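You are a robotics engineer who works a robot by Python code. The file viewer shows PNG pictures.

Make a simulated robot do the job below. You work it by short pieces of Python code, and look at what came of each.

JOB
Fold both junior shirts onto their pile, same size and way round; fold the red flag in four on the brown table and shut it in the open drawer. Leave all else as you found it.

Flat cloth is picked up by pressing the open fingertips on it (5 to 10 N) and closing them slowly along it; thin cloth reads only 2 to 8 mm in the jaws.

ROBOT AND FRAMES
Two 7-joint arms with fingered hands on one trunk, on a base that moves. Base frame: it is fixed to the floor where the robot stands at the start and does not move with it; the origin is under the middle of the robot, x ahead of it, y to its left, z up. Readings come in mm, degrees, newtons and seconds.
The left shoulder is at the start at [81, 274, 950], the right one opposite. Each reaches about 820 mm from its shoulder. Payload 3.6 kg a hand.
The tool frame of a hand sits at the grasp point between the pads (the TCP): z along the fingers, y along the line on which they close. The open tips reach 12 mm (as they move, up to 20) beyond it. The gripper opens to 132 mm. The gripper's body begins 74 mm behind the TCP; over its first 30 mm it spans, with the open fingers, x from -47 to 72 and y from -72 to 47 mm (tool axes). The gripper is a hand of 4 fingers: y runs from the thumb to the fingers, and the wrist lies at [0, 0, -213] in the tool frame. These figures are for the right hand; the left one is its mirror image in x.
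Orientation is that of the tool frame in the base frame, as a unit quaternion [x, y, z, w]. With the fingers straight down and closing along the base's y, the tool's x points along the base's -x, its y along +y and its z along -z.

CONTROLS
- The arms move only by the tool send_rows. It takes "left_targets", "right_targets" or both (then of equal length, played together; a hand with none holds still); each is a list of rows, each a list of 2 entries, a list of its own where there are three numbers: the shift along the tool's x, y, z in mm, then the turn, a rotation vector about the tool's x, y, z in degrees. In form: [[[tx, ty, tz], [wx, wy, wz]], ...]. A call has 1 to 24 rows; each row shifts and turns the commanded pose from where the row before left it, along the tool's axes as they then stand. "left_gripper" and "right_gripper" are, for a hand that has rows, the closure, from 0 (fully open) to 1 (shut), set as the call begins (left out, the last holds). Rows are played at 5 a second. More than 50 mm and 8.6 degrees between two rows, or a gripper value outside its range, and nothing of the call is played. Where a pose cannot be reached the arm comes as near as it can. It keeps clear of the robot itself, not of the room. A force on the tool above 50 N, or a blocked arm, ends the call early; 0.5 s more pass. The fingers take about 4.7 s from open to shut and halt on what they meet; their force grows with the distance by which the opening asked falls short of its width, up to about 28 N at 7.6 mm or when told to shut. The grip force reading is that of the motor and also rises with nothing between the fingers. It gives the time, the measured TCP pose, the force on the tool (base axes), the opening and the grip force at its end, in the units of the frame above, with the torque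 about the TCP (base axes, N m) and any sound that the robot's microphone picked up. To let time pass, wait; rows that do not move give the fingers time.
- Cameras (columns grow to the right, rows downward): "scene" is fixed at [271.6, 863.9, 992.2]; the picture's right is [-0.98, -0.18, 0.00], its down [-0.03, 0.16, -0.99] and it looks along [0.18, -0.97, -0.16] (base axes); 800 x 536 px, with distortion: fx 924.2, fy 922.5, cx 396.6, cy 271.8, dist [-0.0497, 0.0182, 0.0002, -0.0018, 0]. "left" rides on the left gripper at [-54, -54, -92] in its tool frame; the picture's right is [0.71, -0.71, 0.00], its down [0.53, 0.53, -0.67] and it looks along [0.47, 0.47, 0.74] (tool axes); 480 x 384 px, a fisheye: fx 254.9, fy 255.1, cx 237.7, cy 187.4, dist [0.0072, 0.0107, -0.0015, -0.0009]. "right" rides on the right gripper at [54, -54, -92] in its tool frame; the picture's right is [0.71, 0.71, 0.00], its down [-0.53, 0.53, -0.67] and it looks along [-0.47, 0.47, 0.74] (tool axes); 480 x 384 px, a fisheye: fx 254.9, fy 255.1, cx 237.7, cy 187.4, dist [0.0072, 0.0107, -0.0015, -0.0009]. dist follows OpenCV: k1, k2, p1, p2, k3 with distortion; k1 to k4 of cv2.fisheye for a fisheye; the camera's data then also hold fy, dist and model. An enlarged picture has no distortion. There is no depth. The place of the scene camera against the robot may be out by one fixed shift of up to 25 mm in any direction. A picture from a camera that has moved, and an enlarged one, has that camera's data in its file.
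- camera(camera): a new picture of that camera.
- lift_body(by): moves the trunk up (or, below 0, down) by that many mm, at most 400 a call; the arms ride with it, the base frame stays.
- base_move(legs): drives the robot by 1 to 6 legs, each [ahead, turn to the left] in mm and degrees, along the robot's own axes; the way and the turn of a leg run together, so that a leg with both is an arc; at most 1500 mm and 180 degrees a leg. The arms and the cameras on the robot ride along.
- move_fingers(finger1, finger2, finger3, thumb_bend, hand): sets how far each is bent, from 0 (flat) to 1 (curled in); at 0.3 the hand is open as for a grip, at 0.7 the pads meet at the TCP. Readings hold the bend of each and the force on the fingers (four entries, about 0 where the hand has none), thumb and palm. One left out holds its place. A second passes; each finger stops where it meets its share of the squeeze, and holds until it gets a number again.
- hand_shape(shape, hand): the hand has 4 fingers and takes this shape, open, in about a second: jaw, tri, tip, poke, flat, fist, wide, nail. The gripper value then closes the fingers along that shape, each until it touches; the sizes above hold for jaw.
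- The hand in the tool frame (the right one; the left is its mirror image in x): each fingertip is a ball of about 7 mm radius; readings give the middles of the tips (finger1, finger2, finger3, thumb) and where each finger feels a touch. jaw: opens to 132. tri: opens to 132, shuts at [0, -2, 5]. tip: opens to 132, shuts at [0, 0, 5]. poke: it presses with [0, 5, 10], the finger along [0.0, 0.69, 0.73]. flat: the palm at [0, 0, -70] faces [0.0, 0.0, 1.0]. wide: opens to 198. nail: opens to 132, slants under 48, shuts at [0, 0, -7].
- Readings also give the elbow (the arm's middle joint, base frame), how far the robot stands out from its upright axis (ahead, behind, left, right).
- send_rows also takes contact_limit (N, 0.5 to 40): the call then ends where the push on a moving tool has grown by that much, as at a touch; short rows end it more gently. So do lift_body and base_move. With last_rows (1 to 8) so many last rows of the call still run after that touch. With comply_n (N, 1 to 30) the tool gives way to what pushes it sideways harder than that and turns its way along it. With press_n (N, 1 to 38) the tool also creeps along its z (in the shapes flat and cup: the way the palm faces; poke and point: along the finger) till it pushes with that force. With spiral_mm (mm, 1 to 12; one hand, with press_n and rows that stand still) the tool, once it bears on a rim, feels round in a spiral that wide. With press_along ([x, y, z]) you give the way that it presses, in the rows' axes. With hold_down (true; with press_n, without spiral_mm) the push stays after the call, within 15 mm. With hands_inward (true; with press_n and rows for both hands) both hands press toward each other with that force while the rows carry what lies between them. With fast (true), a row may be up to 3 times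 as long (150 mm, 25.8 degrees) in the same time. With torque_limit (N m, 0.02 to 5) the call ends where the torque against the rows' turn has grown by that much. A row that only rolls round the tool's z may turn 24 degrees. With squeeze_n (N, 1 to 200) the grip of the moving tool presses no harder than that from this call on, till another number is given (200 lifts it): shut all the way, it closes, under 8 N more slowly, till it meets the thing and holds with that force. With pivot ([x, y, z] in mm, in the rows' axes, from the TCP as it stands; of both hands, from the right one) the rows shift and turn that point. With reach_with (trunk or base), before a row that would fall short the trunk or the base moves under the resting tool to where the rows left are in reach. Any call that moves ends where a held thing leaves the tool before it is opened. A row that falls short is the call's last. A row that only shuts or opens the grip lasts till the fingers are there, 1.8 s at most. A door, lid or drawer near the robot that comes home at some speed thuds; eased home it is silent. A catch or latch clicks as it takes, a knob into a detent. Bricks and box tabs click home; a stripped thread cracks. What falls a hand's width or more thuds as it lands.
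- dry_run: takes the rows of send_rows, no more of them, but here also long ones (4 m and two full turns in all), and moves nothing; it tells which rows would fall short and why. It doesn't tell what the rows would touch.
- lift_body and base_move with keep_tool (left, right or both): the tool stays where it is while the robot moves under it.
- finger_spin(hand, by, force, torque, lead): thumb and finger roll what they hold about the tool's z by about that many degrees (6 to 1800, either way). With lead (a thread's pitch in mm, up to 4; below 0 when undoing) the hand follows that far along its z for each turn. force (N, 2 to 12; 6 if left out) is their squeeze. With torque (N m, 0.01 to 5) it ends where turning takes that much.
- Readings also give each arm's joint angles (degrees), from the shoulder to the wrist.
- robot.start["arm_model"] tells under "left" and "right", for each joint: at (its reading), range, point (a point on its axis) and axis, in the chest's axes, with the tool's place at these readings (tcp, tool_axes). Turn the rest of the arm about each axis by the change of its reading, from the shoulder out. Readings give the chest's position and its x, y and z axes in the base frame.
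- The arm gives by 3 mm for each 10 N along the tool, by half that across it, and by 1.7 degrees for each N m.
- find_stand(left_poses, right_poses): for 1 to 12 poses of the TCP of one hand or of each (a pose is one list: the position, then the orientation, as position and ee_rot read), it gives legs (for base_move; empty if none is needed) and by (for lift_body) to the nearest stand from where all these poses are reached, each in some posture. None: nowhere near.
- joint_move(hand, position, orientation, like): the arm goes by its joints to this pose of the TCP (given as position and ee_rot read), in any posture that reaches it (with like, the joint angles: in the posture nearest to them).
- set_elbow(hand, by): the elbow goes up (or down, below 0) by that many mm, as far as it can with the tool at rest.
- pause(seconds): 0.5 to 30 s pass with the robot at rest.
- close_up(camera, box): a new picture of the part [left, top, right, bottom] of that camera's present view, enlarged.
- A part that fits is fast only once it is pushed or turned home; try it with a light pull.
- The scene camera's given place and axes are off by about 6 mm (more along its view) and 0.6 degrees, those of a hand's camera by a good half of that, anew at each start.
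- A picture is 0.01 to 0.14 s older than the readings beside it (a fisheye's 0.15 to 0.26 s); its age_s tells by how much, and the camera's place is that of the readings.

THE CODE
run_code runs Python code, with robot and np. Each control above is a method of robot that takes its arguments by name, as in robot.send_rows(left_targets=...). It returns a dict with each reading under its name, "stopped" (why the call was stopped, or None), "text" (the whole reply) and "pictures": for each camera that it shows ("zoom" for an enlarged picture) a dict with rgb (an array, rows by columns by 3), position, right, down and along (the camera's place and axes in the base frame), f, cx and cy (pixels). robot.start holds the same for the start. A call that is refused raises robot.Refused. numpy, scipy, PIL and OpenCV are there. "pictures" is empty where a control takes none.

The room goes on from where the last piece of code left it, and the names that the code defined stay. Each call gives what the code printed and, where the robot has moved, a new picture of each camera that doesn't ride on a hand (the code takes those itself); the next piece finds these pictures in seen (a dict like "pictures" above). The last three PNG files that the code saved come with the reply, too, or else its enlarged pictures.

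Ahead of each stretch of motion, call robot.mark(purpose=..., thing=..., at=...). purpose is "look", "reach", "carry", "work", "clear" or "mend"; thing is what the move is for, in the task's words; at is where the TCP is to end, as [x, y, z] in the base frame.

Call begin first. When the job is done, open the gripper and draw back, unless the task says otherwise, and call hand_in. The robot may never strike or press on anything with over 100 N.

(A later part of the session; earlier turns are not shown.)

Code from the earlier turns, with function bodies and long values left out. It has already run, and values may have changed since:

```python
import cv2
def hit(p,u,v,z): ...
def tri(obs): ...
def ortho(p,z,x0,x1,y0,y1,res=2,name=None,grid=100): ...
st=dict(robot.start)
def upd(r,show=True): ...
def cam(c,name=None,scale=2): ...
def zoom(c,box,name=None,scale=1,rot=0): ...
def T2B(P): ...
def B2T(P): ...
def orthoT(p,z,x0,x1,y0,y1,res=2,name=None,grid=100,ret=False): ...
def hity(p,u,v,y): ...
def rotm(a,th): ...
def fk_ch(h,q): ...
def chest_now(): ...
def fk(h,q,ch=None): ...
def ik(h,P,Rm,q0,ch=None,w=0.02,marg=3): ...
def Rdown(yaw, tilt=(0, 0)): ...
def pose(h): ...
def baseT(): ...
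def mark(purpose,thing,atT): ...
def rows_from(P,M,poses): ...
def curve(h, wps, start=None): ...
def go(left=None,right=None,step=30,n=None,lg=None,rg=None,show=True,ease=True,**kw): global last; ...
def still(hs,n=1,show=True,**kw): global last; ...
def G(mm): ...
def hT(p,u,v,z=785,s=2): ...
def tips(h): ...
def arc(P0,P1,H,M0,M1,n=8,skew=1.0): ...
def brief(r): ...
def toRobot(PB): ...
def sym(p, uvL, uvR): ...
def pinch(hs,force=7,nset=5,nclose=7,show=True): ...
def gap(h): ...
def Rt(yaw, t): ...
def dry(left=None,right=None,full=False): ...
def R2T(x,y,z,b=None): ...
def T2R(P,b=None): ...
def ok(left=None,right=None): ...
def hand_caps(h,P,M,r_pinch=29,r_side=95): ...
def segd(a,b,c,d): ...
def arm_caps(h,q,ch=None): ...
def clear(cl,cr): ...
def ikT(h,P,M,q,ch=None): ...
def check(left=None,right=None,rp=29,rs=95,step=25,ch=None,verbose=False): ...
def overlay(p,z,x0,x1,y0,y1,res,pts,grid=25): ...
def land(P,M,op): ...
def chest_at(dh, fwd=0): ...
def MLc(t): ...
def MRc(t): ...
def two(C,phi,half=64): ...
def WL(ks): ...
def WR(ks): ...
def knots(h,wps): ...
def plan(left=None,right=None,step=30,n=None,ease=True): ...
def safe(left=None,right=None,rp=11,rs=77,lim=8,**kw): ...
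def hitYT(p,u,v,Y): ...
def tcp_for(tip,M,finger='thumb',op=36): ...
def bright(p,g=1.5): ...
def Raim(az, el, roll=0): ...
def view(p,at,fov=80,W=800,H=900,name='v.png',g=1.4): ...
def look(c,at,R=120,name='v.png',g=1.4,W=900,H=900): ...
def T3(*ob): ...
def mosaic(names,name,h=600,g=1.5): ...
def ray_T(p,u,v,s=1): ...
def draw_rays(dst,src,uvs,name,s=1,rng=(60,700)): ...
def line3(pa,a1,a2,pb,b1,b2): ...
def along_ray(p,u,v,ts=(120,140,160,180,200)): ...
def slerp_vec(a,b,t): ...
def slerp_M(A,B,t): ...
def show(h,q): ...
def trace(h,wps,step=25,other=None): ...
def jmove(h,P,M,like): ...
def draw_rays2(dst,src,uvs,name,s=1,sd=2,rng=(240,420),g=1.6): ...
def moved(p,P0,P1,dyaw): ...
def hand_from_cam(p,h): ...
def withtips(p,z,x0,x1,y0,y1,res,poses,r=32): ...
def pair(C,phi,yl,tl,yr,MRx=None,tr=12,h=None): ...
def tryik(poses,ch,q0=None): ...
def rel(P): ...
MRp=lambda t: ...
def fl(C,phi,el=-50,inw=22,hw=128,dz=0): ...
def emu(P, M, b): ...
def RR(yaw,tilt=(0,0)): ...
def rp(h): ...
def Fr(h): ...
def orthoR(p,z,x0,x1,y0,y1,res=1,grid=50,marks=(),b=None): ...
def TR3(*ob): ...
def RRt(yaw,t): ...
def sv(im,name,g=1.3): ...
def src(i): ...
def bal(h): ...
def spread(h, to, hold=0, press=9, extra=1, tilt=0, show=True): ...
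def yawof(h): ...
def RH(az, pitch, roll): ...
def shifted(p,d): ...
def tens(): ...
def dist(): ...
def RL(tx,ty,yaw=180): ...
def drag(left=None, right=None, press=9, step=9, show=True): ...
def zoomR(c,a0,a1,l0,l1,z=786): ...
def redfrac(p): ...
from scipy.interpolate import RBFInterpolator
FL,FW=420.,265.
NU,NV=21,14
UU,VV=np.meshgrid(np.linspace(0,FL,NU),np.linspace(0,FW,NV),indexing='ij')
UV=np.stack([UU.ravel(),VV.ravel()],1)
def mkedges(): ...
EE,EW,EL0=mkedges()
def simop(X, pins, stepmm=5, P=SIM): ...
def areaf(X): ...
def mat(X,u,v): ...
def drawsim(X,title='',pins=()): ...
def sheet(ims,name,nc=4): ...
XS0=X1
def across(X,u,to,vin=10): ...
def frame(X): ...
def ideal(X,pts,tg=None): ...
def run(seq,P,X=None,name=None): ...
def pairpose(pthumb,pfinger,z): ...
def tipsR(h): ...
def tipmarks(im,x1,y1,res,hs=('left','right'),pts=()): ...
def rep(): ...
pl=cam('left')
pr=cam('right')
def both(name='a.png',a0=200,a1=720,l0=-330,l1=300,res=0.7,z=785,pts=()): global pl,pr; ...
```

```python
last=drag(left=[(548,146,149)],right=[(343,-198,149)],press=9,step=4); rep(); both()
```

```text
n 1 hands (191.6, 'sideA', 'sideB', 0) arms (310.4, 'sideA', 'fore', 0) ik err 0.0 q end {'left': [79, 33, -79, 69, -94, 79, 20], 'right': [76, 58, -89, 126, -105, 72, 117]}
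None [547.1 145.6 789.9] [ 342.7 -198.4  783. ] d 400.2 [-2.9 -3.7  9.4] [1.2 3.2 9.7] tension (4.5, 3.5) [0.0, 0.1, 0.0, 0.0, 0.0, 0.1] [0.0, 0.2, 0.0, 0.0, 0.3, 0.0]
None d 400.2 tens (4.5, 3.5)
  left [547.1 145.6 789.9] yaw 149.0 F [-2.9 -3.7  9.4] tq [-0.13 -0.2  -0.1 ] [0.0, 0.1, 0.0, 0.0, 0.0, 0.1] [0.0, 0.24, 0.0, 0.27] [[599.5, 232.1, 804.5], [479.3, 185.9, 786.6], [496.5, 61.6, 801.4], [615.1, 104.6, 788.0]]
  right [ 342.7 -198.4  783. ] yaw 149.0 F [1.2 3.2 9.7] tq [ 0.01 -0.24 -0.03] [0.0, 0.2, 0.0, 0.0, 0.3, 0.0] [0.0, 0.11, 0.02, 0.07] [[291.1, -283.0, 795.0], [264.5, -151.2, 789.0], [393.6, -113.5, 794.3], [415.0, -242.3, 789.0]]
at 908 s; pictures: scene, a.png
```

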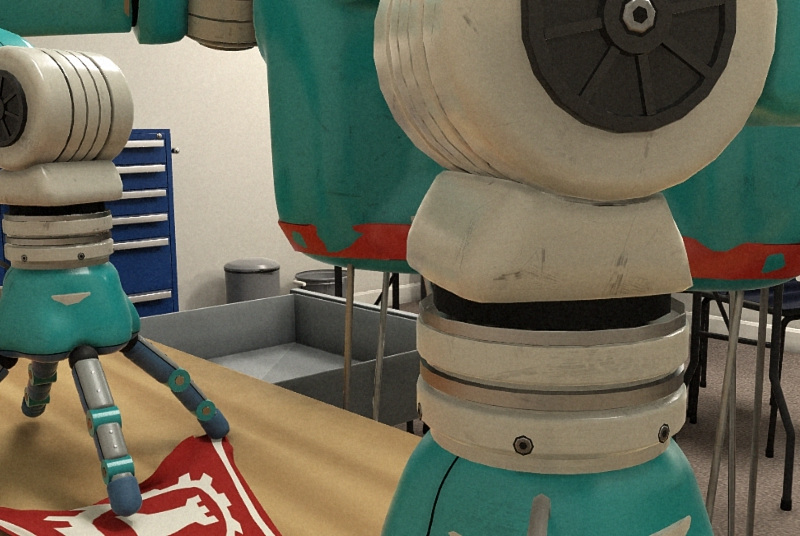

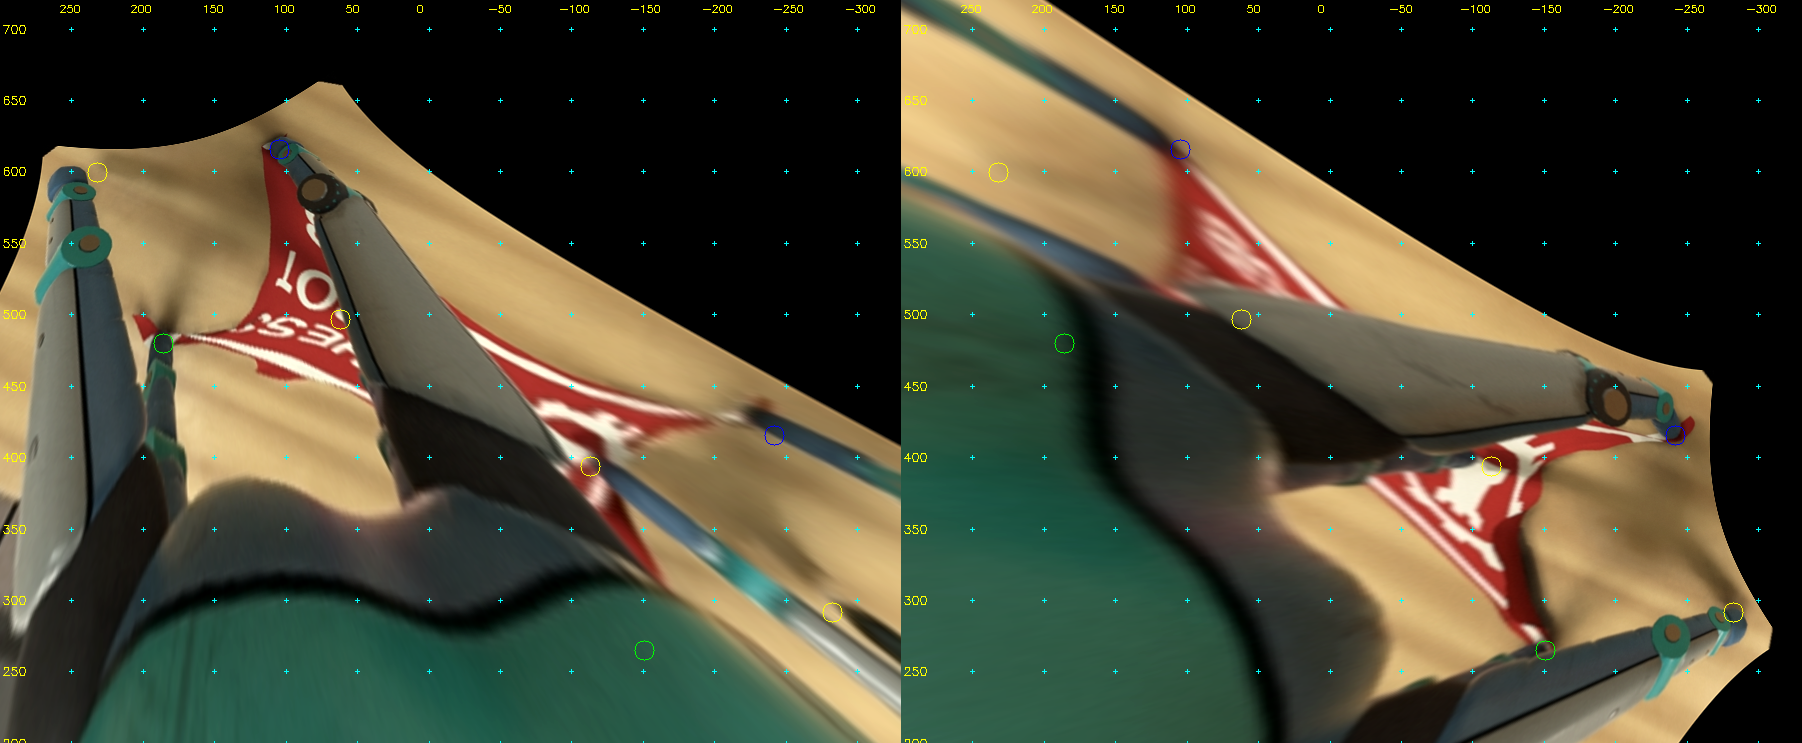

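```python
last=drag(left=[(551.5,153,149)],right=[(338.5,-205.5,149)],press=10,step=3); rep(); both()
```

```text
n 1 hands (208.1, 'sideA', 'sideB', 0) arms (324.5, 'sideA', 'fore', 0) ik err 0.0 q end {'left': [79, 33, -79, 68, -94, 79, 19], 'right': [75, 59, -89, 127, -105, 72, 117]}
None [551.7 153.  789.9] [ 339.1 -204.9  783.2] d 416.4 [-2.6 -4.   9.3] [ 1.4  4.2 10.8] tension (4.6, 4.5) [0.1, 0.1, 0.0, 0.0, 0.0, 0.0] [0.0, 0.4, 0.0, 0.0, 0.1, 0.0]
None d 416.4 tens (4.6, 4.5)
  left [551.7 153.  789.9] yaw 149.0 F [-2.6 -4.   9.3] tq [-0.15 -0.23 -0.07] [0.1, 0.1, 0.0, 0.0, 0.0, 0.0] [0.0, 0.24, 0.0, 0.27] [[604.2, 239.5, 805.1], [484.0, 193.3, 786.8], [501.1, 68.9, 800.9], [620.1, 112.3, 787.8]]
  right [ 339.1 -204.9  783.2] yaw 148.9 F [ 1.4  4.2 10.8] tq [ 0.05 -0.15 -0.07] [0.0, 0.4, 0.0, 0.0, 0.1, 0.0] [0.0, 0.11, 0.02, 0.07] [[287.4, -289.5, 795.8], [261.2, -157.7, 789.6], [390.2, -120.1, 793.9], [411.3, -248.3, 789.0]]
at 909 s; pictures: scene, a.png
```

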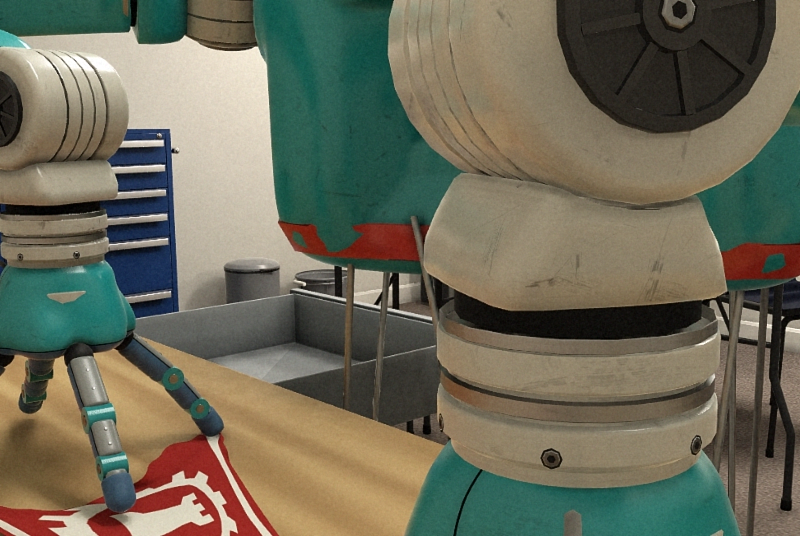

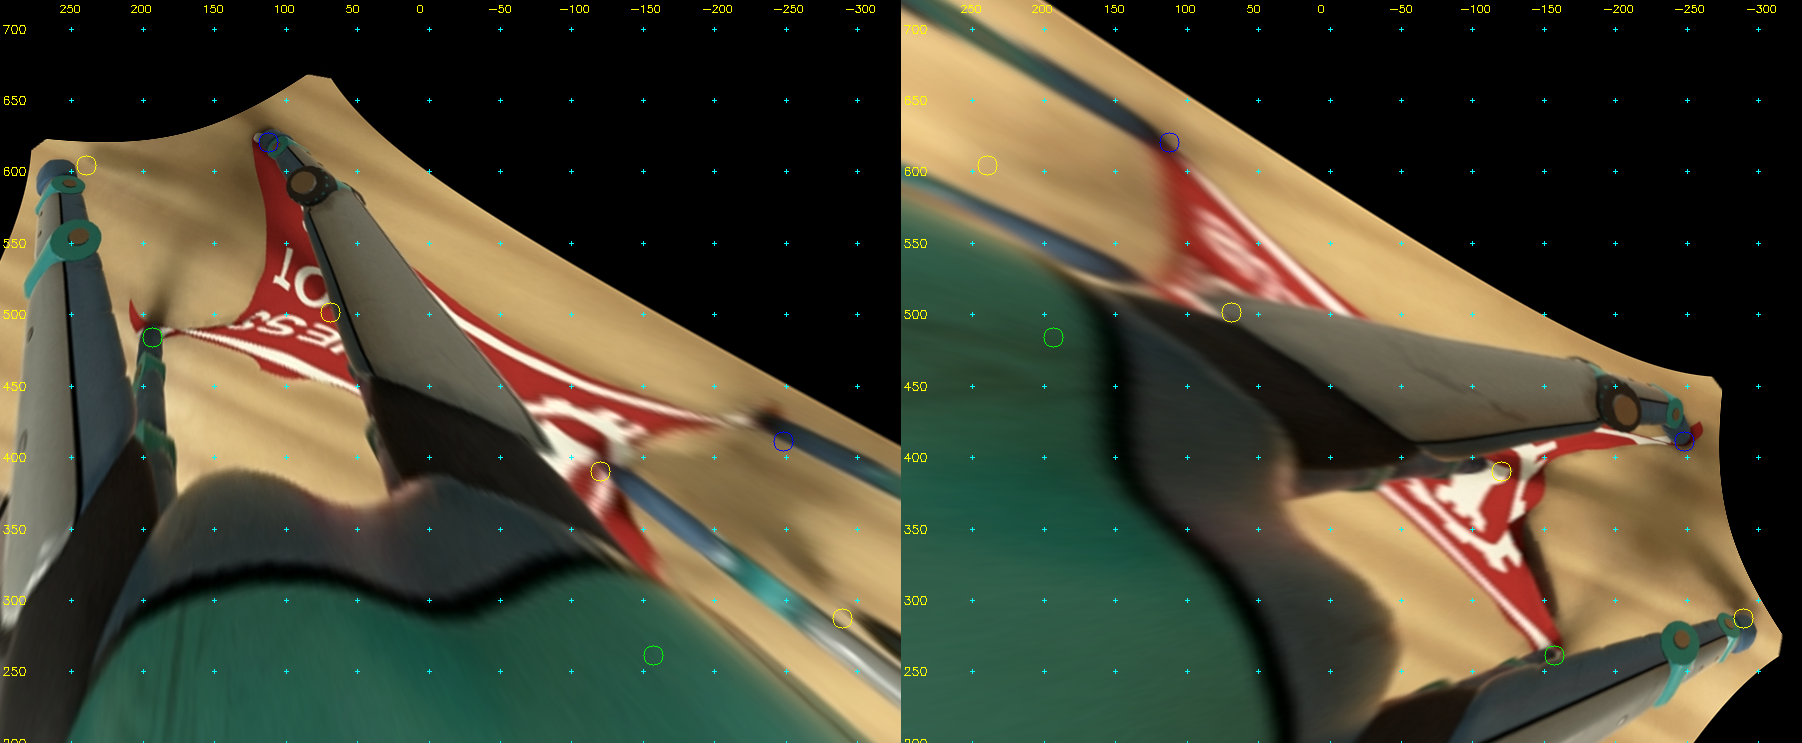

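```python
last=drag(left=[(556.5,161,149)],right=[(334,-213.5,149)],press=10,step=3); rep(); both()
```

```text
n 1 hands (226.7, 'sideA', 'sideB', 0) arms (340.5, 'sideA', 'fore', 0) ik err 0.0 q end {'left': [79, 34, -78, 67, -94, 79, 17], 'right': [75, 61, -89, 128, -106, 72, 116]}
None [556.5 160.3 789.8] [ 333.6 -212.7  785. ] d 434.6 [-3.7 -4.8  9.7] [2.4 5.  9.6] tension (5.9, 5.6) [0.0, 0.1, 0.0, 0.0, 0.0, 0.1] [0.1, 0.4, 0.0, 0.1, 0.1, 0.0]
None d 434.6 tens (5.9, 5.6)
  left [556.5 160.3 789.8] yaw 149.0 F [-3.7 -4.8  9.7] tq [-0.15 -0.23 -0.1 ] [0.0, 0.1, 0.0, 0.0, 0.0, 0.1] [0.0, 0.24, 0.0, 0.27] [[609.0, 246.8, 804.8], [489.0, 201.1, 787.6], [505.9, 76.2, 800.9], [624.9, 119.6, 787.8]]
  right [ 333.6 -212.7  785. ] yaw 148.9 F [2.4 5.  9.6] tq [ 0.01 -0.09 -0.13] [0.1, 0.4, 0.0, 0.1, 0.1, 0.0] [0.0, 0.16, 0.02, 0.08] [[282.0, -297.4, 796.9], [259.3, -167.7, 789.7], [384.7, -128.0, 796.5], [404.6, -255.5, 789.0]]
at 911 s; pictures: scene, a.png
```

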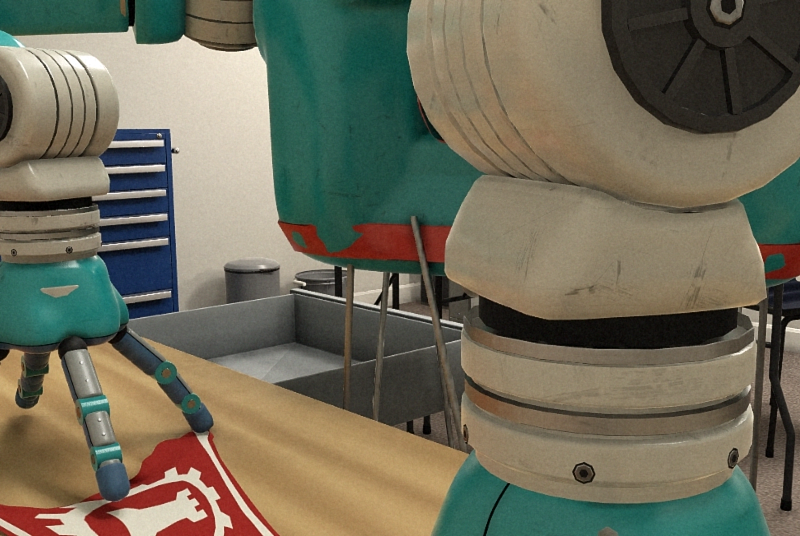

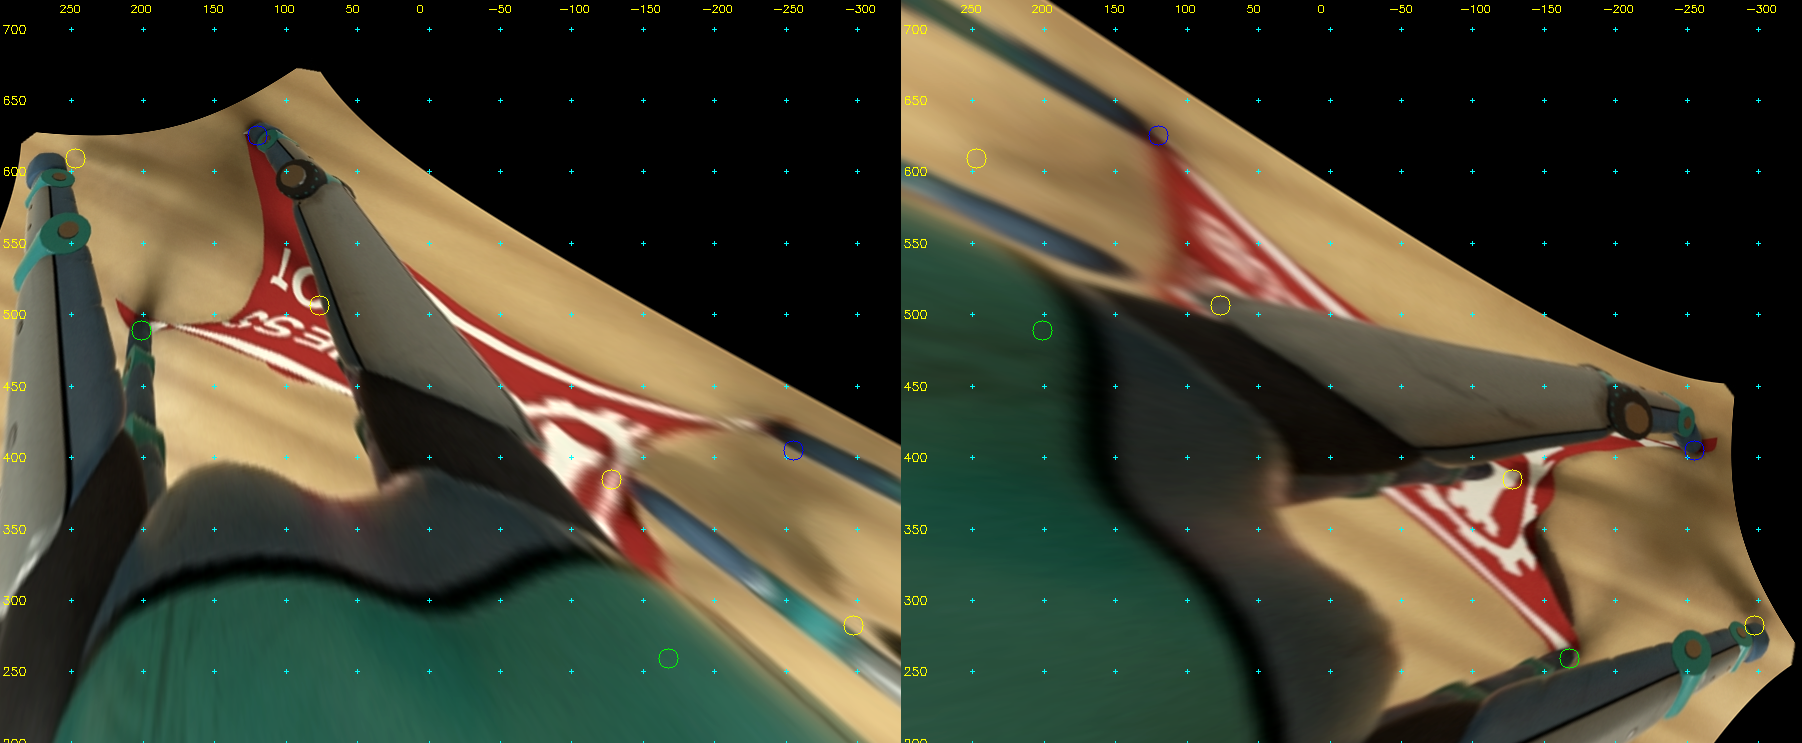

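```python
mark('mend','red flag',R2T(510,85,930))
L0,R0=rp('left'),rp('right')
go(left=[(R2T(L0[0]-2,L0[1]-4,815),RR(149)),(R2T(515,105,940),RR(149))],right=[(R2T(R0[0]+2,R0[1]+4,812),RR(149)),(R2T(375,-150,940),RR(149))],step=20)
both(a0=200,a1=700,l0=-320,l1=280,res=0.65)
```

```text
t=911.6 stop=stopped in row 3 (right hand): the held thing left the tool; the commanded pose is now the measured one baseT=[-192.8  647.9   23.6] chestz=1094.1
 left: T=[ 252.  1014.5  818.7] z_ax=[-0.01  0.   -1.  ] y_ax=[-0.99  0.13  0.01] F=[-0.4 -0.1  0.2] open=113.7 ff=0.0 q=[82, 35, -77, 69, -92, 82, 19]
 right: T=[198.1 590.1 816.6] z_ax=[ 0.   -0.01 -1.  ] y_ax=[-0.99  0.13 -0.  ] F=[-0.4 -1.1 -0.6] open=112.8 ff=0.0 q=[79, 62, -86, 130, -100, 75, 117]
  >> stops so far: 2, the hardest at 73 N
  >> stopped in row 3 (right hand): the held thing left the tool; the commanded pose is now the measured one
at 912 s; pictures: scene, a.png
```

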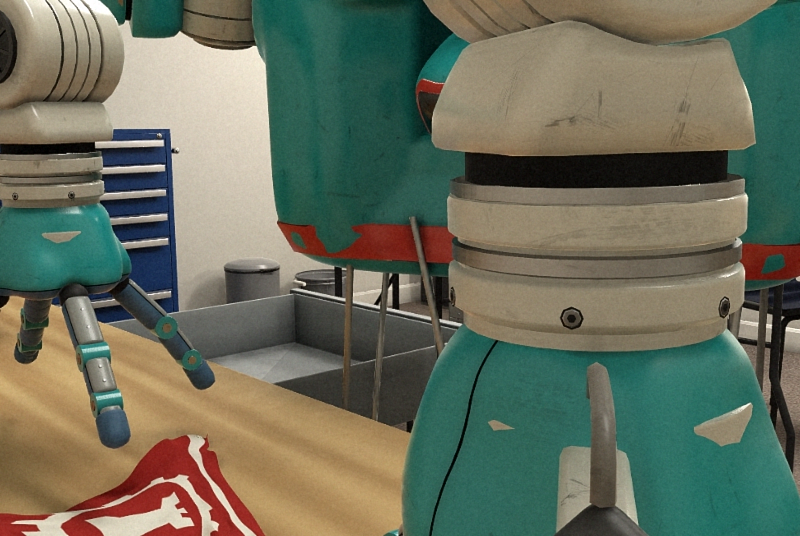

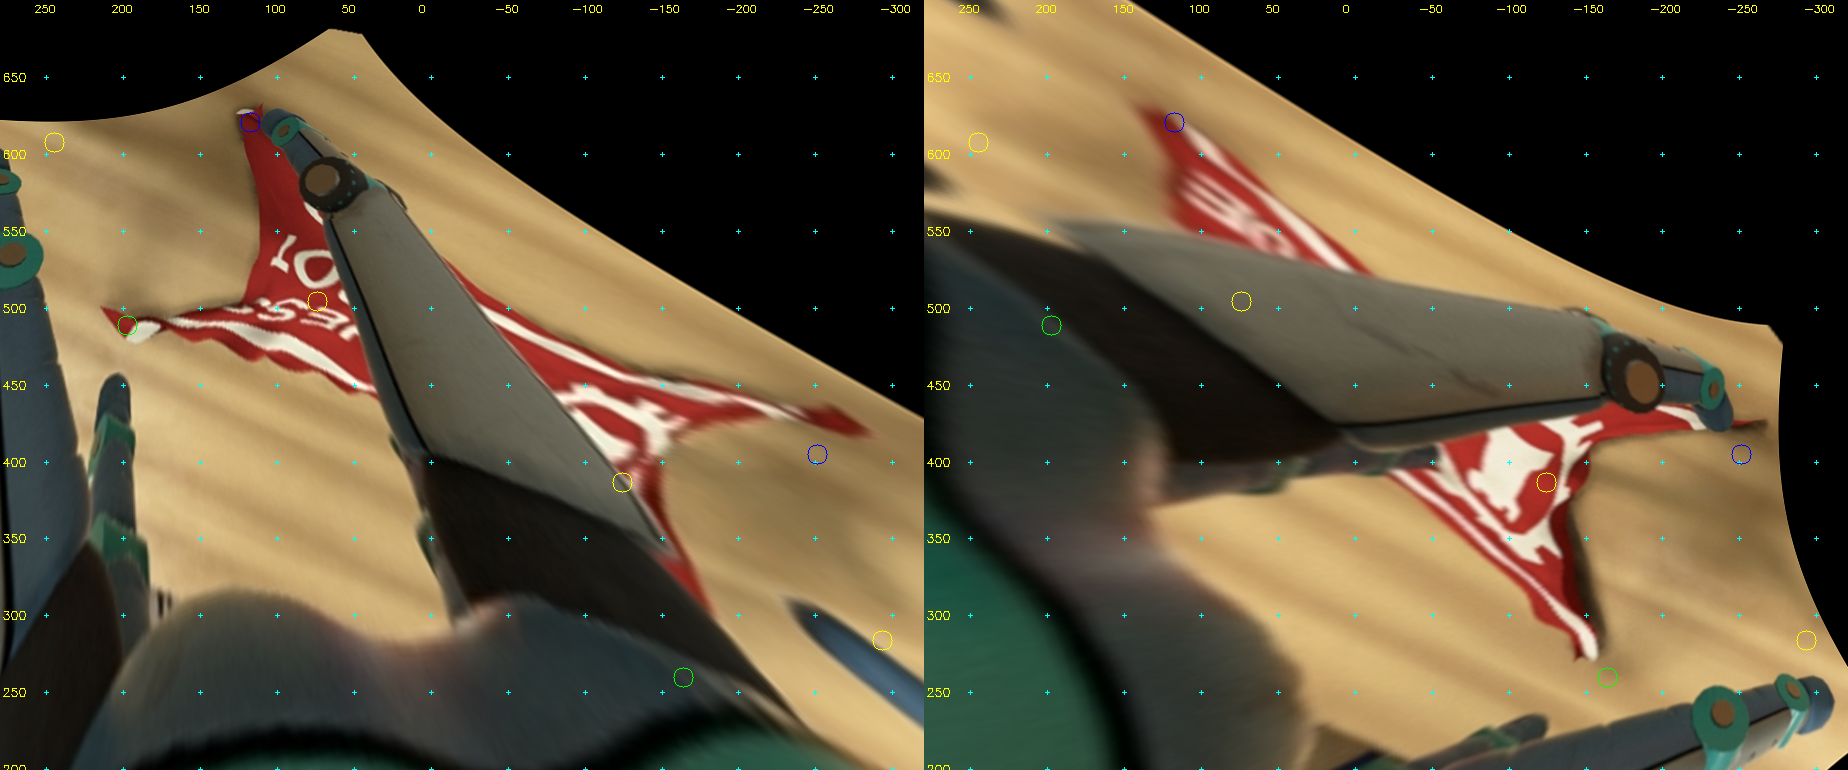

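```python
upd(robot.hand_shape(shape='tip',hand='left'),False); upd(robot.hand_shape(shape='tip',hand='right'),False)
go(left=[(R2T(505,110,950),RR(149))],right=[(R2T(375,-150,950),RR(149))],step=25,lg=G(95),rg=G(95))
both(a0=200,a1=700,l0=-320,l1=280,res=0.65)
```

```text
t=915.4 stop=None baseT=[-192.8  647.9   23.6] chestz=1093.0
 left: T=[225.7 951.1 950.4] z_ax=[-0.  0. -1.] y_ax=[-0.99  0.13  0.  ] F=[-0.4  0.1  0.3] open=94.2 ff=0.0 q=[93, 39, -72, 83, -84, 93, 33]
 right: T=[211.4 660.8 950.7] z_ax=[ 0. -0. -1.] y_ax=[-0.99  0.13 -0.  ] F=[-0.4 -0.9 -0.5] open=95.4 ff=0.0 q=[95, 56, -76, 120, -78, 86, 114]
  >> stops so far: 2, the hardest at 73 N
at 915 s; pictures: scene, a.png
```

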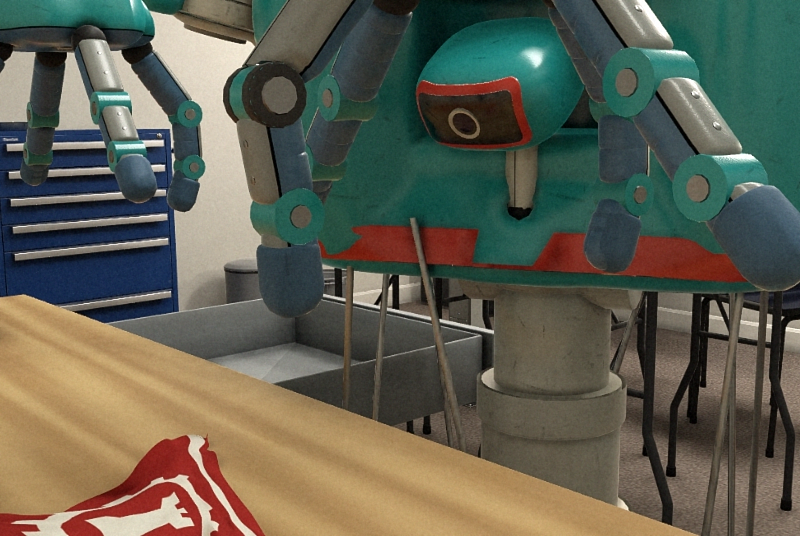

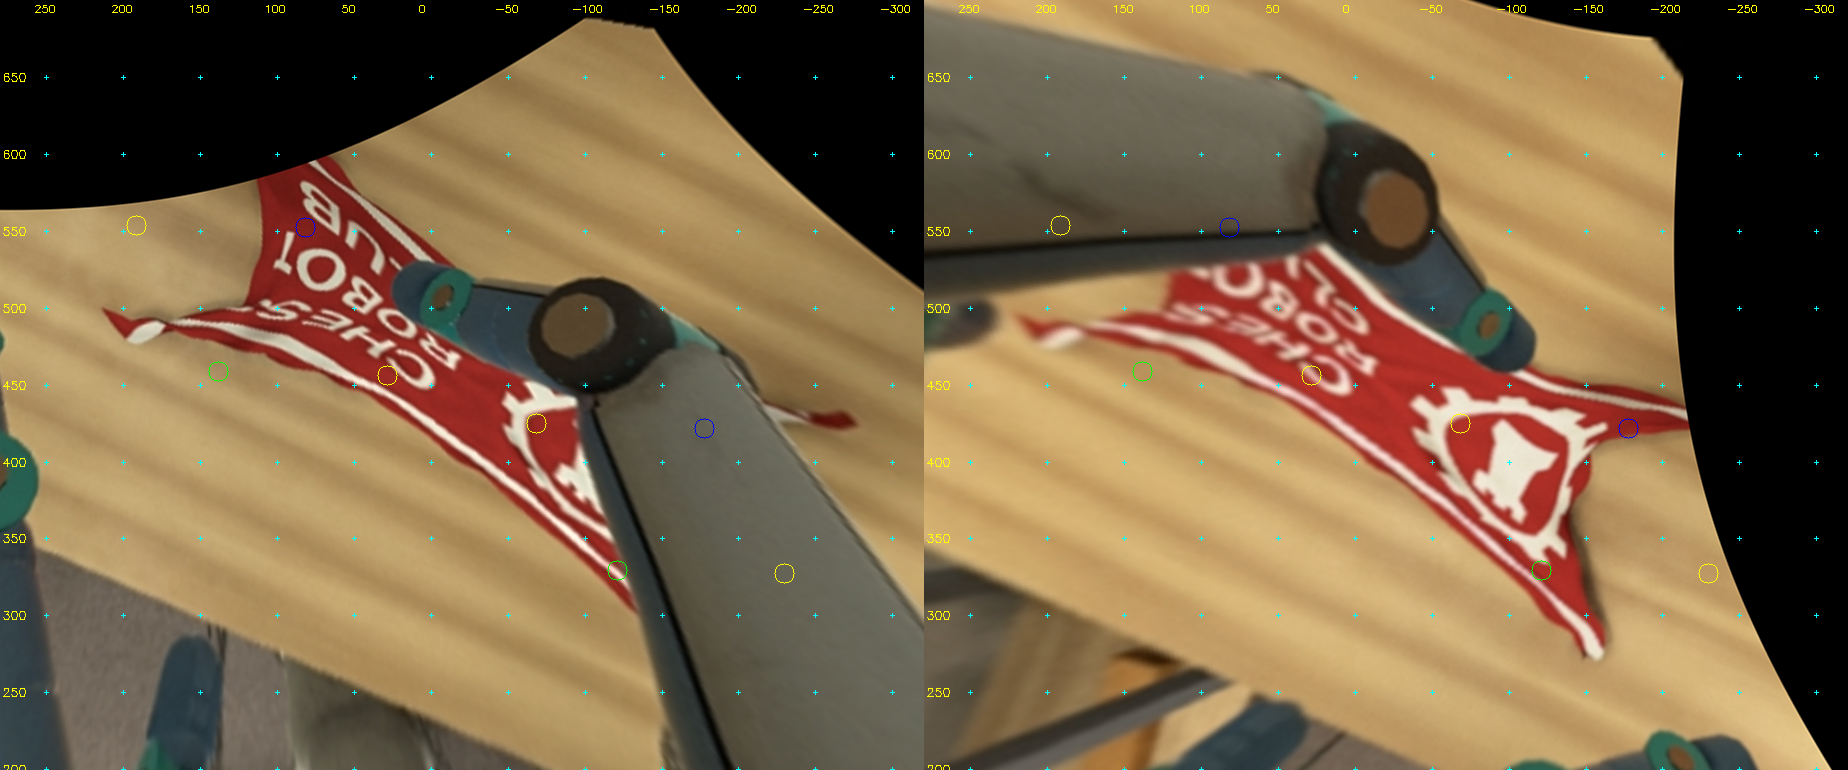

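```python
def setsize(L,W):
    global FL,FW,UU,VV,UV,EE,EW,EL0
    FL,FW=float(L),float(W); UU,VV=np.meshgrid(np.linspace(0,FL,NU),np.linspace(0,FW,NV),indexing='ij'); UV=np.stack([UU.ravel(),VV.ravel()],1); EE,EW,EL0=mkedges()
setsize(450,300)
pins1=[((306,76),(489,201)),((456,39),(625,120)),((376,-174),(259,-168)),((549,-209),(405,-255))]
ims=[]
for P in (dict(f=0.05,eps=.15,k=2.,mu=.0003,fmax=60),dict(f=0.15,eps=.15,k=2.,mu=.0003,fmax=60),dict(f=0.4,eps=.15,k=2.,mu=.0003,fmax=60),dict(f=0.6,eps=3,k=2.,mu=.0003,fmax=60)):
    X,F,fr=simop(XS0,pins1,P=P); print(F,np.linalg.norm(mat(X,225,0)-mat(X,225,300)).round(),np.linalg.norm(mat(X,0,150)-mat(X,450,150)).round()); ims.append(drawsim(X,str(P['f']),pins1))
sheet(ims,'sim.png')
```

```text
[1.6 4.5 2.1 4. ] 128.0 303.0
[3.  7.2 5.  5.3] 116.0 303.0
[ 4.9 12.5 10.4  7.2] 112.0 302.0
[2.3 5.7 3.5 4.5] 122.0 301.0
at 915 s; pictures: sim.png
```

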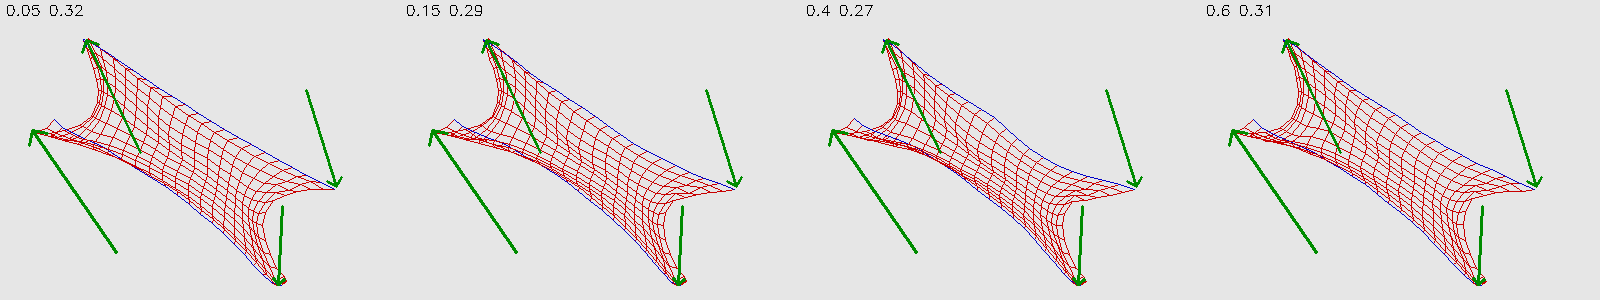

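```python
setsize(470,310)
cor2=[((0,0),(500,213)),((10,35),(487,192)),((0,90),(497,135)),((0,155),(530,115)),((0,230),(585,113)),((0,310),(630,118)),
((120,0),(459,95)),((235,0),(412,-10)),((350,0),(345,-90)),((470,0),(270,-148)),((470,80),(325,-152)),((470,155),(390,-152)),((470,240),(422,-190)),((470,310),(425,-270)),
((350,310),(455,-150)),((235,310),(492,-55)),((120,310),(553,25)),((345,155),(400,-100)),((265,155),(445,-45)),((225,100),(457,10)),((225,155),(470,-5)),((50,155),(532,95)),((70,100),(497,115)),((80,210),(568,68))]
XS1=RBFInterpolator(np.array([c[0] for c in cor2],float),np.array([c[1] for c in cor2],float),kernel='thin_plate_spline',smoothing=50)(UV)
PP=dict(f=0.09,eps=.3,k=2.,mu=.0003,fmax=3.5)
def LG(u1,u2,vi=20): return ([(u1,vi),(u2,vi),(u1,FW-vi),(u2,FW-vi)],[(u1,vi-10),(u2,vi-10),(u1,FW-vi+10),(u2,FW-vi+10)])
def SH(v1,v2,ui=15): return ([(ui,v1),(ui,v2),(FL-ui,v1),(FL-ui,v2)],[(ui-10,v1),(ui-10,v2),(FL-ui+10,v1),(FL-ui+10,v2)])
m=FL/2; h=FW/2; ims=[]
for seq in ([LG(m-73,m+73),SH(h-87,h+87),LG(20,194),LG(FL-194,FL-20),SH(h-87,h+87)],[LG(m-90,m+90),SH(h-90,h+90),LG(20,200),LG(FL-200,FL-20),SH(h-90,h+90)],[LG(30,176),LG(FL-176,FL-30),SH(h-73,h+73),LG(m-73,m+73),SH(h-90,h+90)],[LG(m-90,m+90),SH(h-90,h+90),LG(m-90,m+90),SH(h-90,h+90),LG(m-90,m+90)]):
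    X,i_=run(seq,PP,XS1); ims+=[cv2.resize(i,(320,240),interpolation=cv2.INTER_AREA) for i in i_]
sheet(ims,'sim.png',6)
```

```text
0 [4.5 2.1 4.7 1.7] 0.85 0.43
1 [4.2 3.6 3.7 2.9] 0.95 0.64
2 [3.6 4.1 2.9 3.4] 0.8 0.72
3 [5.3 3.6 5.2 3.7] 0.89 0.78
4 [5.2 4.5 5.4 4.4] 0.83 0.81
0 [3.8 3.7 3.7 3.6] 0.9 0.48
1 [2.3 3.3 4.2 4.1] 1.0 0.69
2 [4.5 2.  4.4 2. ] 0.9 0.76
3 [4.8 3.3 4.7 3.4] 0.88 0.81
4 [3.9 4.4 3.8 4.2] 0.83 0.84
0 [5.4 1.4 5.5 1.4] 0.86 0.42
1 [1.4 3.1 2.9 4. ] 0.9 0.57
2 [3.2 1.5 3.5 2.3] 0.88 0.72
3 [3.7 5.3 3.8 5.1] 0.86 0.77
4 [3.9 2.5 3.8 3. ] 1.0 0.8
0 [3.8 3.7 3.7 3.6] 0.9 0.48
1 [2.3 3.3 4.2 4.1] 1.0 0.69
2 [3.  3.8 2.9 3.9] 0.71 0.72
3 [4.1 4.5 3.2 3.5] 0.67 0.76
4 [5.5 6.1 5.4 6.2] 0.75 0.77
at 915 s; pictures: sim.png
```

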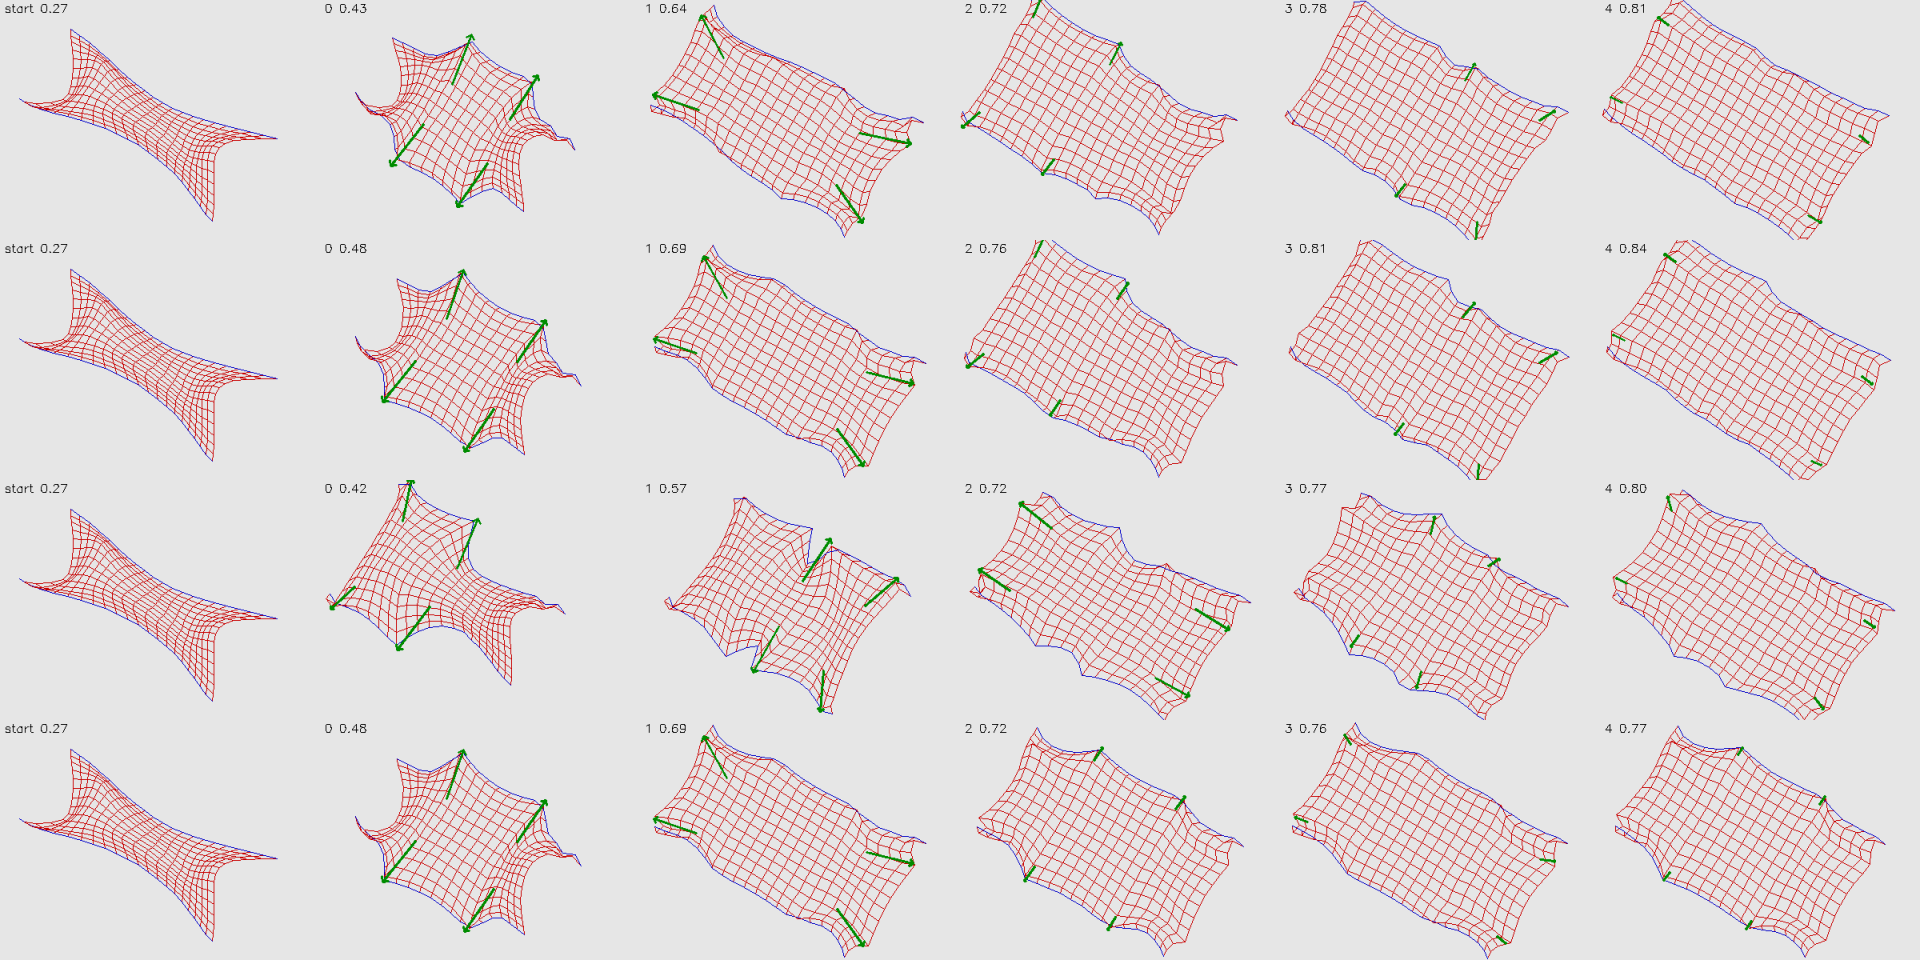

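```python
Ln,dl=pairpose((465,78),(366,-70),800); Rf,dr=pairpose((530,5),(450,-150),800); print(dl,dr,T2R(Ln[0]),T2R(Rf[0]))
```

```text
178.1 174.4 [415.5   4.  800. ] [490.  -72.5 800. ]
at 915 s; pictures: none, as the robot has not moved
```

```python
def pairp(pt,pf,z,tilt=0,n=(0.857,-0.515)):
    # pair pose, leaning the wrist by tilt degrees toward n (fingers point against n)
    t=np.array(pt,float); f=np.array(pf,float); c=(t+f)/2; d=f-t; y=np.degrees(np.arctan2(d[1],d[0]))%360
    return (R2T(c[0],c[1],z),RR(y,(-tilt*n[0],-tilt*n[1])))
Ln=pairp((467,82),(369,-66),830,-3); Rf=pairp((527,2),(448,-157),830,3)
print(T2R(Ln[0]),T2R(Rf[0]))
Lw=[(R2T(440,90,900),RR(205)),(R2T(410,20,850),Ln[1]),Ln]; Rw=[(R2T(450,-150,900),RR(205)),(R2T(492,-88,850),Rf[1]),Rf]
check(left=Lw,right=Rw,rp=89,rs=105,step=15,verbose=True); dry(left=Lw,right=Rw);
```

```text
[418.   8. 830.] [487.5 -77.5 830. ]
n 34 hands (8.5, 'f2', 'sideB', 33) arms (43.1, 'wrist', 'fore', 33) ik err 0.0 q end {'left': [86, 25, -80, 94, -97, 81, 143], 'right': [85, 32, -80, 82, -89, 81, 2]}
[62, 61, 60, 58, 57, 55, 54, 53, 52, 51, 51, 52, 53, 54, 57, 60, 64, 69, 75, 78, 76, 65, 54, 43, 34, 26, 20, 17, 15, 14, 14, 14, 10, 8] [0.0, 0.0, 0.0, 0.0, 0.0, 0.0, 0.0, 0.0, 0.0, 0.0, 0.0, 0.0, 0.0, 0.0, 0.0, 0.0, 0.0, 0.0, 0.0, 0.0, 0.0, 0.0, 0.0, 0.0, 0.0, 0.0, 0.0, 0.0, 0.0, 0.0, 0.0, 0.0, 0.0, 0.0]
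[15 rows] every row is in reach
at 915 s; pictures: scene
```

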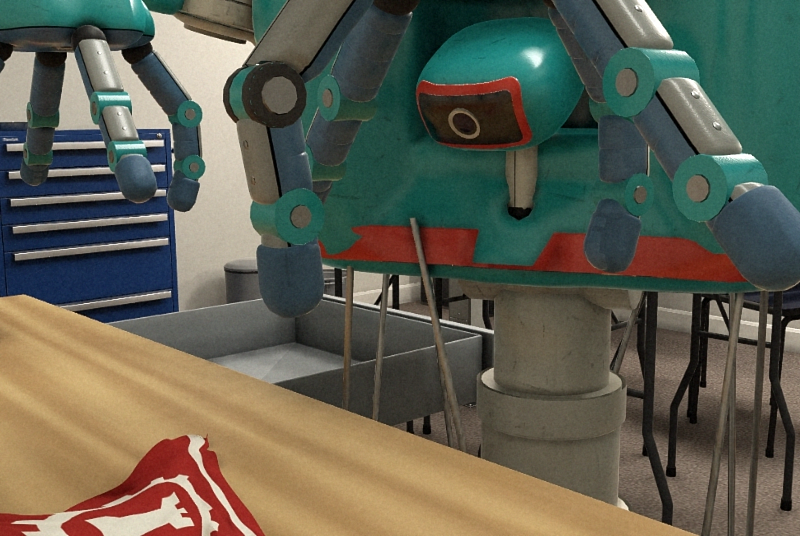

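```python
def clr(Lp,Rp,rp_=89,rs_=105,k=4):
    cl=hand_caps('left',Lp[0],Lp[1],rp_,rs_); cr=hand_caps('right',Rp[0],Rp[1],rp_,rs_); d={}
    for n1,a,b,r1 in cl:
        for n2,c,e,r2 in cr: d[(n1,n2)]=min(d.get((n1,n2),1e9),round(float(segd(a,b,c,e)-r1-r2),1))
    return sorted(d.items(),key=lambda x:x[1])[:k]
eu=np.array([.515,.857])
for s in (-8,-4,0,4):
  for tl in (2,4):
    a=pairp(np.array((467,82))+s*eu,np.array((369,-66))+s*eu,800,-tl); b=pairp((527,2),(448,-157),800,tl); print(s,tl,clr(a,b))
```

```text
-8 2 [(('palm', 'palm'), 6.8), (('sideA', 'sideB'), 9.4), (('sideA', 'palm'), 9.7), (('palm', 'sideB'), 13.1)]
-8 4 [(('sideA', 'sideB'), 9.4), (('sideA', 'palm'), 10.6), (('f2', 'sideB'), 13.0), (('palm', 'palm'), 13.9)]
-4 2 [(('palm', 'palm'), 7.9), (('sideA', 'palm'), 11.2), (('f2', 'sideB'), 11.5), (('sideA', 'sideB'), 13.4)]
-4 4 [(('f2', 'sideB'), 10.5), (('sideA', 'palm'), 12.1), (('sideA', 'sideB'), 13.4), (('sideA', 'thumb'), 14.6)]
0 2 [(('f2', 'sideB'), 9.1), (('palm', 'palm'), 9.1), (('sideA', 'thumb'), 12.0), (('sideA', 'palm'), 12.9)]
0 4 [(('f2', 'sideB'), 8.0), (('sideA', 'thumb'), 12.1), (('sideA', 'palm'), 13.7), (('palm', 'palm'), 16.1)]
4 2 [(('f2', 'sideB'), 6.7), (('sideA', 'thumb'), 9.8), (('palm', 'palm'), 10.4), (('sideA', 'palm'), 14.8)]
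4 4 [(('f2', 'sideB'), 5.5), (('sideA', 'thumb'), 9.5), (('sideA', 'palm'), 15.5), (('palm', 'palm'), 17.3)]
at 915 s; pictures: none, as the robot has not moved
```

```python
mark('mend','red flag',R2T(415,4,800))
for h in('left','right'): upd(robot.hand_shape(shape='wide',hand=h),False)
print(st['left_fingertips'],st['right_fingertips'])
Ln=pairp(np.array((467,82))-5*eu,np.array((369,-66))-5*eu,825,-3.5); Rf=pairp((527,2),(448,-157),825,3.5)
go(left=[(R2T(440,95,905),RR(205))],right=[(R2T(450,-155,905),RR(205))],step=25,lg=0,rg=0,show=False)
print(st['left_fingertips'],st['right_fingertips'])
for h in('left','right'): upd(robot.move_fingers(finger2=0.14,thumb_bend=0.14,hand=h),False)
print(st['left_fingertips'],st['right_fingertips'])
```

```text
[[-103.6, -0.1, -16.6], [0.7, 102.6, -16.0], [104.0, -0.1, -16.6], [0.3, -103.9, -18.0]] [[102.7, -0.1, -15.3], [0.0, 105.3, -17.6], [-102.6, 0.1, -17.2], [-0.5, -103.7, -16.1]]
[[-103.6, -0.1, -16.6], [0.5, 104.2, -17.2], [104.3, -0.2, -18.3], [0.3, -103.9, -18.0]] [[102.7, -0.1, -15.3], [-0.1, 105.1, -18.4], [-104.2, 0.0, -17.2], [0.0, -104.0, -16.5]]
[[-103.6, -0.1, -16.6], [-0.3, 89.1, -3.1], [104.3, -0.2, -18.3], [0.7, -89.3, -3.2]] [[101.7, 0.2, -15.6], [0.1, 92.1, -5.7], [-104.7, 0.2, -17.8], [0.2, -88.1, -4.0]]
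at 922 s; pictures: scene
```

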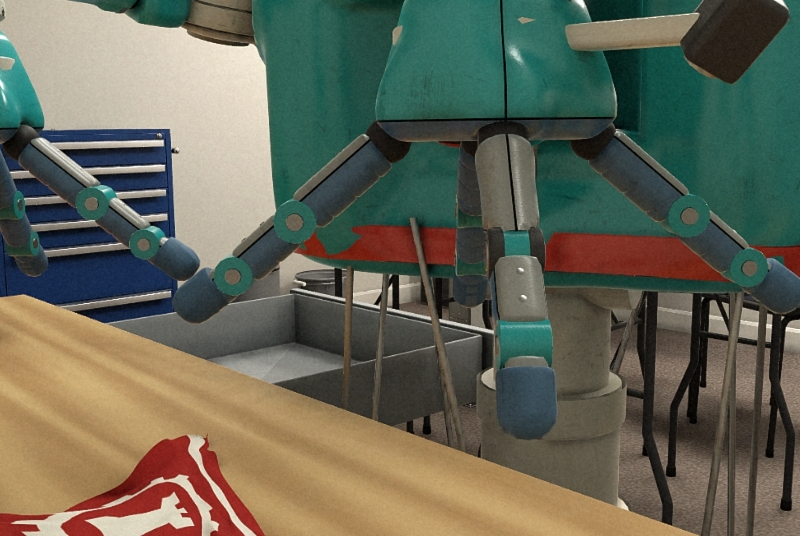

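```python
Lw=[(R2T(400,35,862),RR(232,(3,-1.8)))]; Rw=[(R2T(495,-115,862),RR(238,(-3,1.8)))]
check(left=Lw+[Ln],right=Rw+[Rf],rp=90,rs=105,step=10,verbose=True)
go(left=Lw+[Ln],right=Rw+[Rf],step=14,show=False); rep()
both(a0=300,a1=600,l0=-220,l1=150,res=0.42)
```

```text
n 22 hands (11.5, 'sideA', 'palm', 21) arms (45.3, 'fore', 'wrist', 21) ik err 0.0 q end {'left': [86, 24, -80, 94, -98, 80, 144], 'right': [84, 32, -79, 81, -89, 81, 2]}
[78, 77, 75, 74, 73, 72, 70, 69, 67, 66, 63, 58, 53, 48, 43, 40, 35, 29, 22, 16, 12, 11] [0.0, 0.0, 0.0, 0.0, 0.0, 0.0, 0.0, 0.0, 0.0, 0.0, 0.0, 0.0, 0.0, 0.0, 0.0, 0.0, 0.0, 0.0, 0.0, 0.0, 0.0, 0.0]
None d 108.5 tens (-0.6, -0.0)
  left [415.8   4.6 825.2] yaw 236.3 F [-0.4  0.5  0.4] tq [-0.08 -0.07  0.02] [0.1, 0.0, 0.0, 0.1, 0.0, 0.0] [0.0, 0.14, 0.0, 0.1] [[329.0, 62.7, 835.4], [365.9, -69.2, 827.9], [501.5, -52.5, 849.9], [465.8, 78.6, 828.8]]
  right [487.2 -77.  825. ] yaw 243.7 F [-0.5 -0.5 -0.5] tq [ 0.07 -0.06 -0.01] [0.1, 0.0, 0.0, 0.0, 0.1, 0.1] [0.0, 0.09, 0.0, 0.09] [[579.7, -122.8, 836.5], [447.0, -159.9, 828.8], [394.2, -31.4, 848.4], [526.6, 1.8, 829.2]]
at 926 s; pictures: scene, a.png
```

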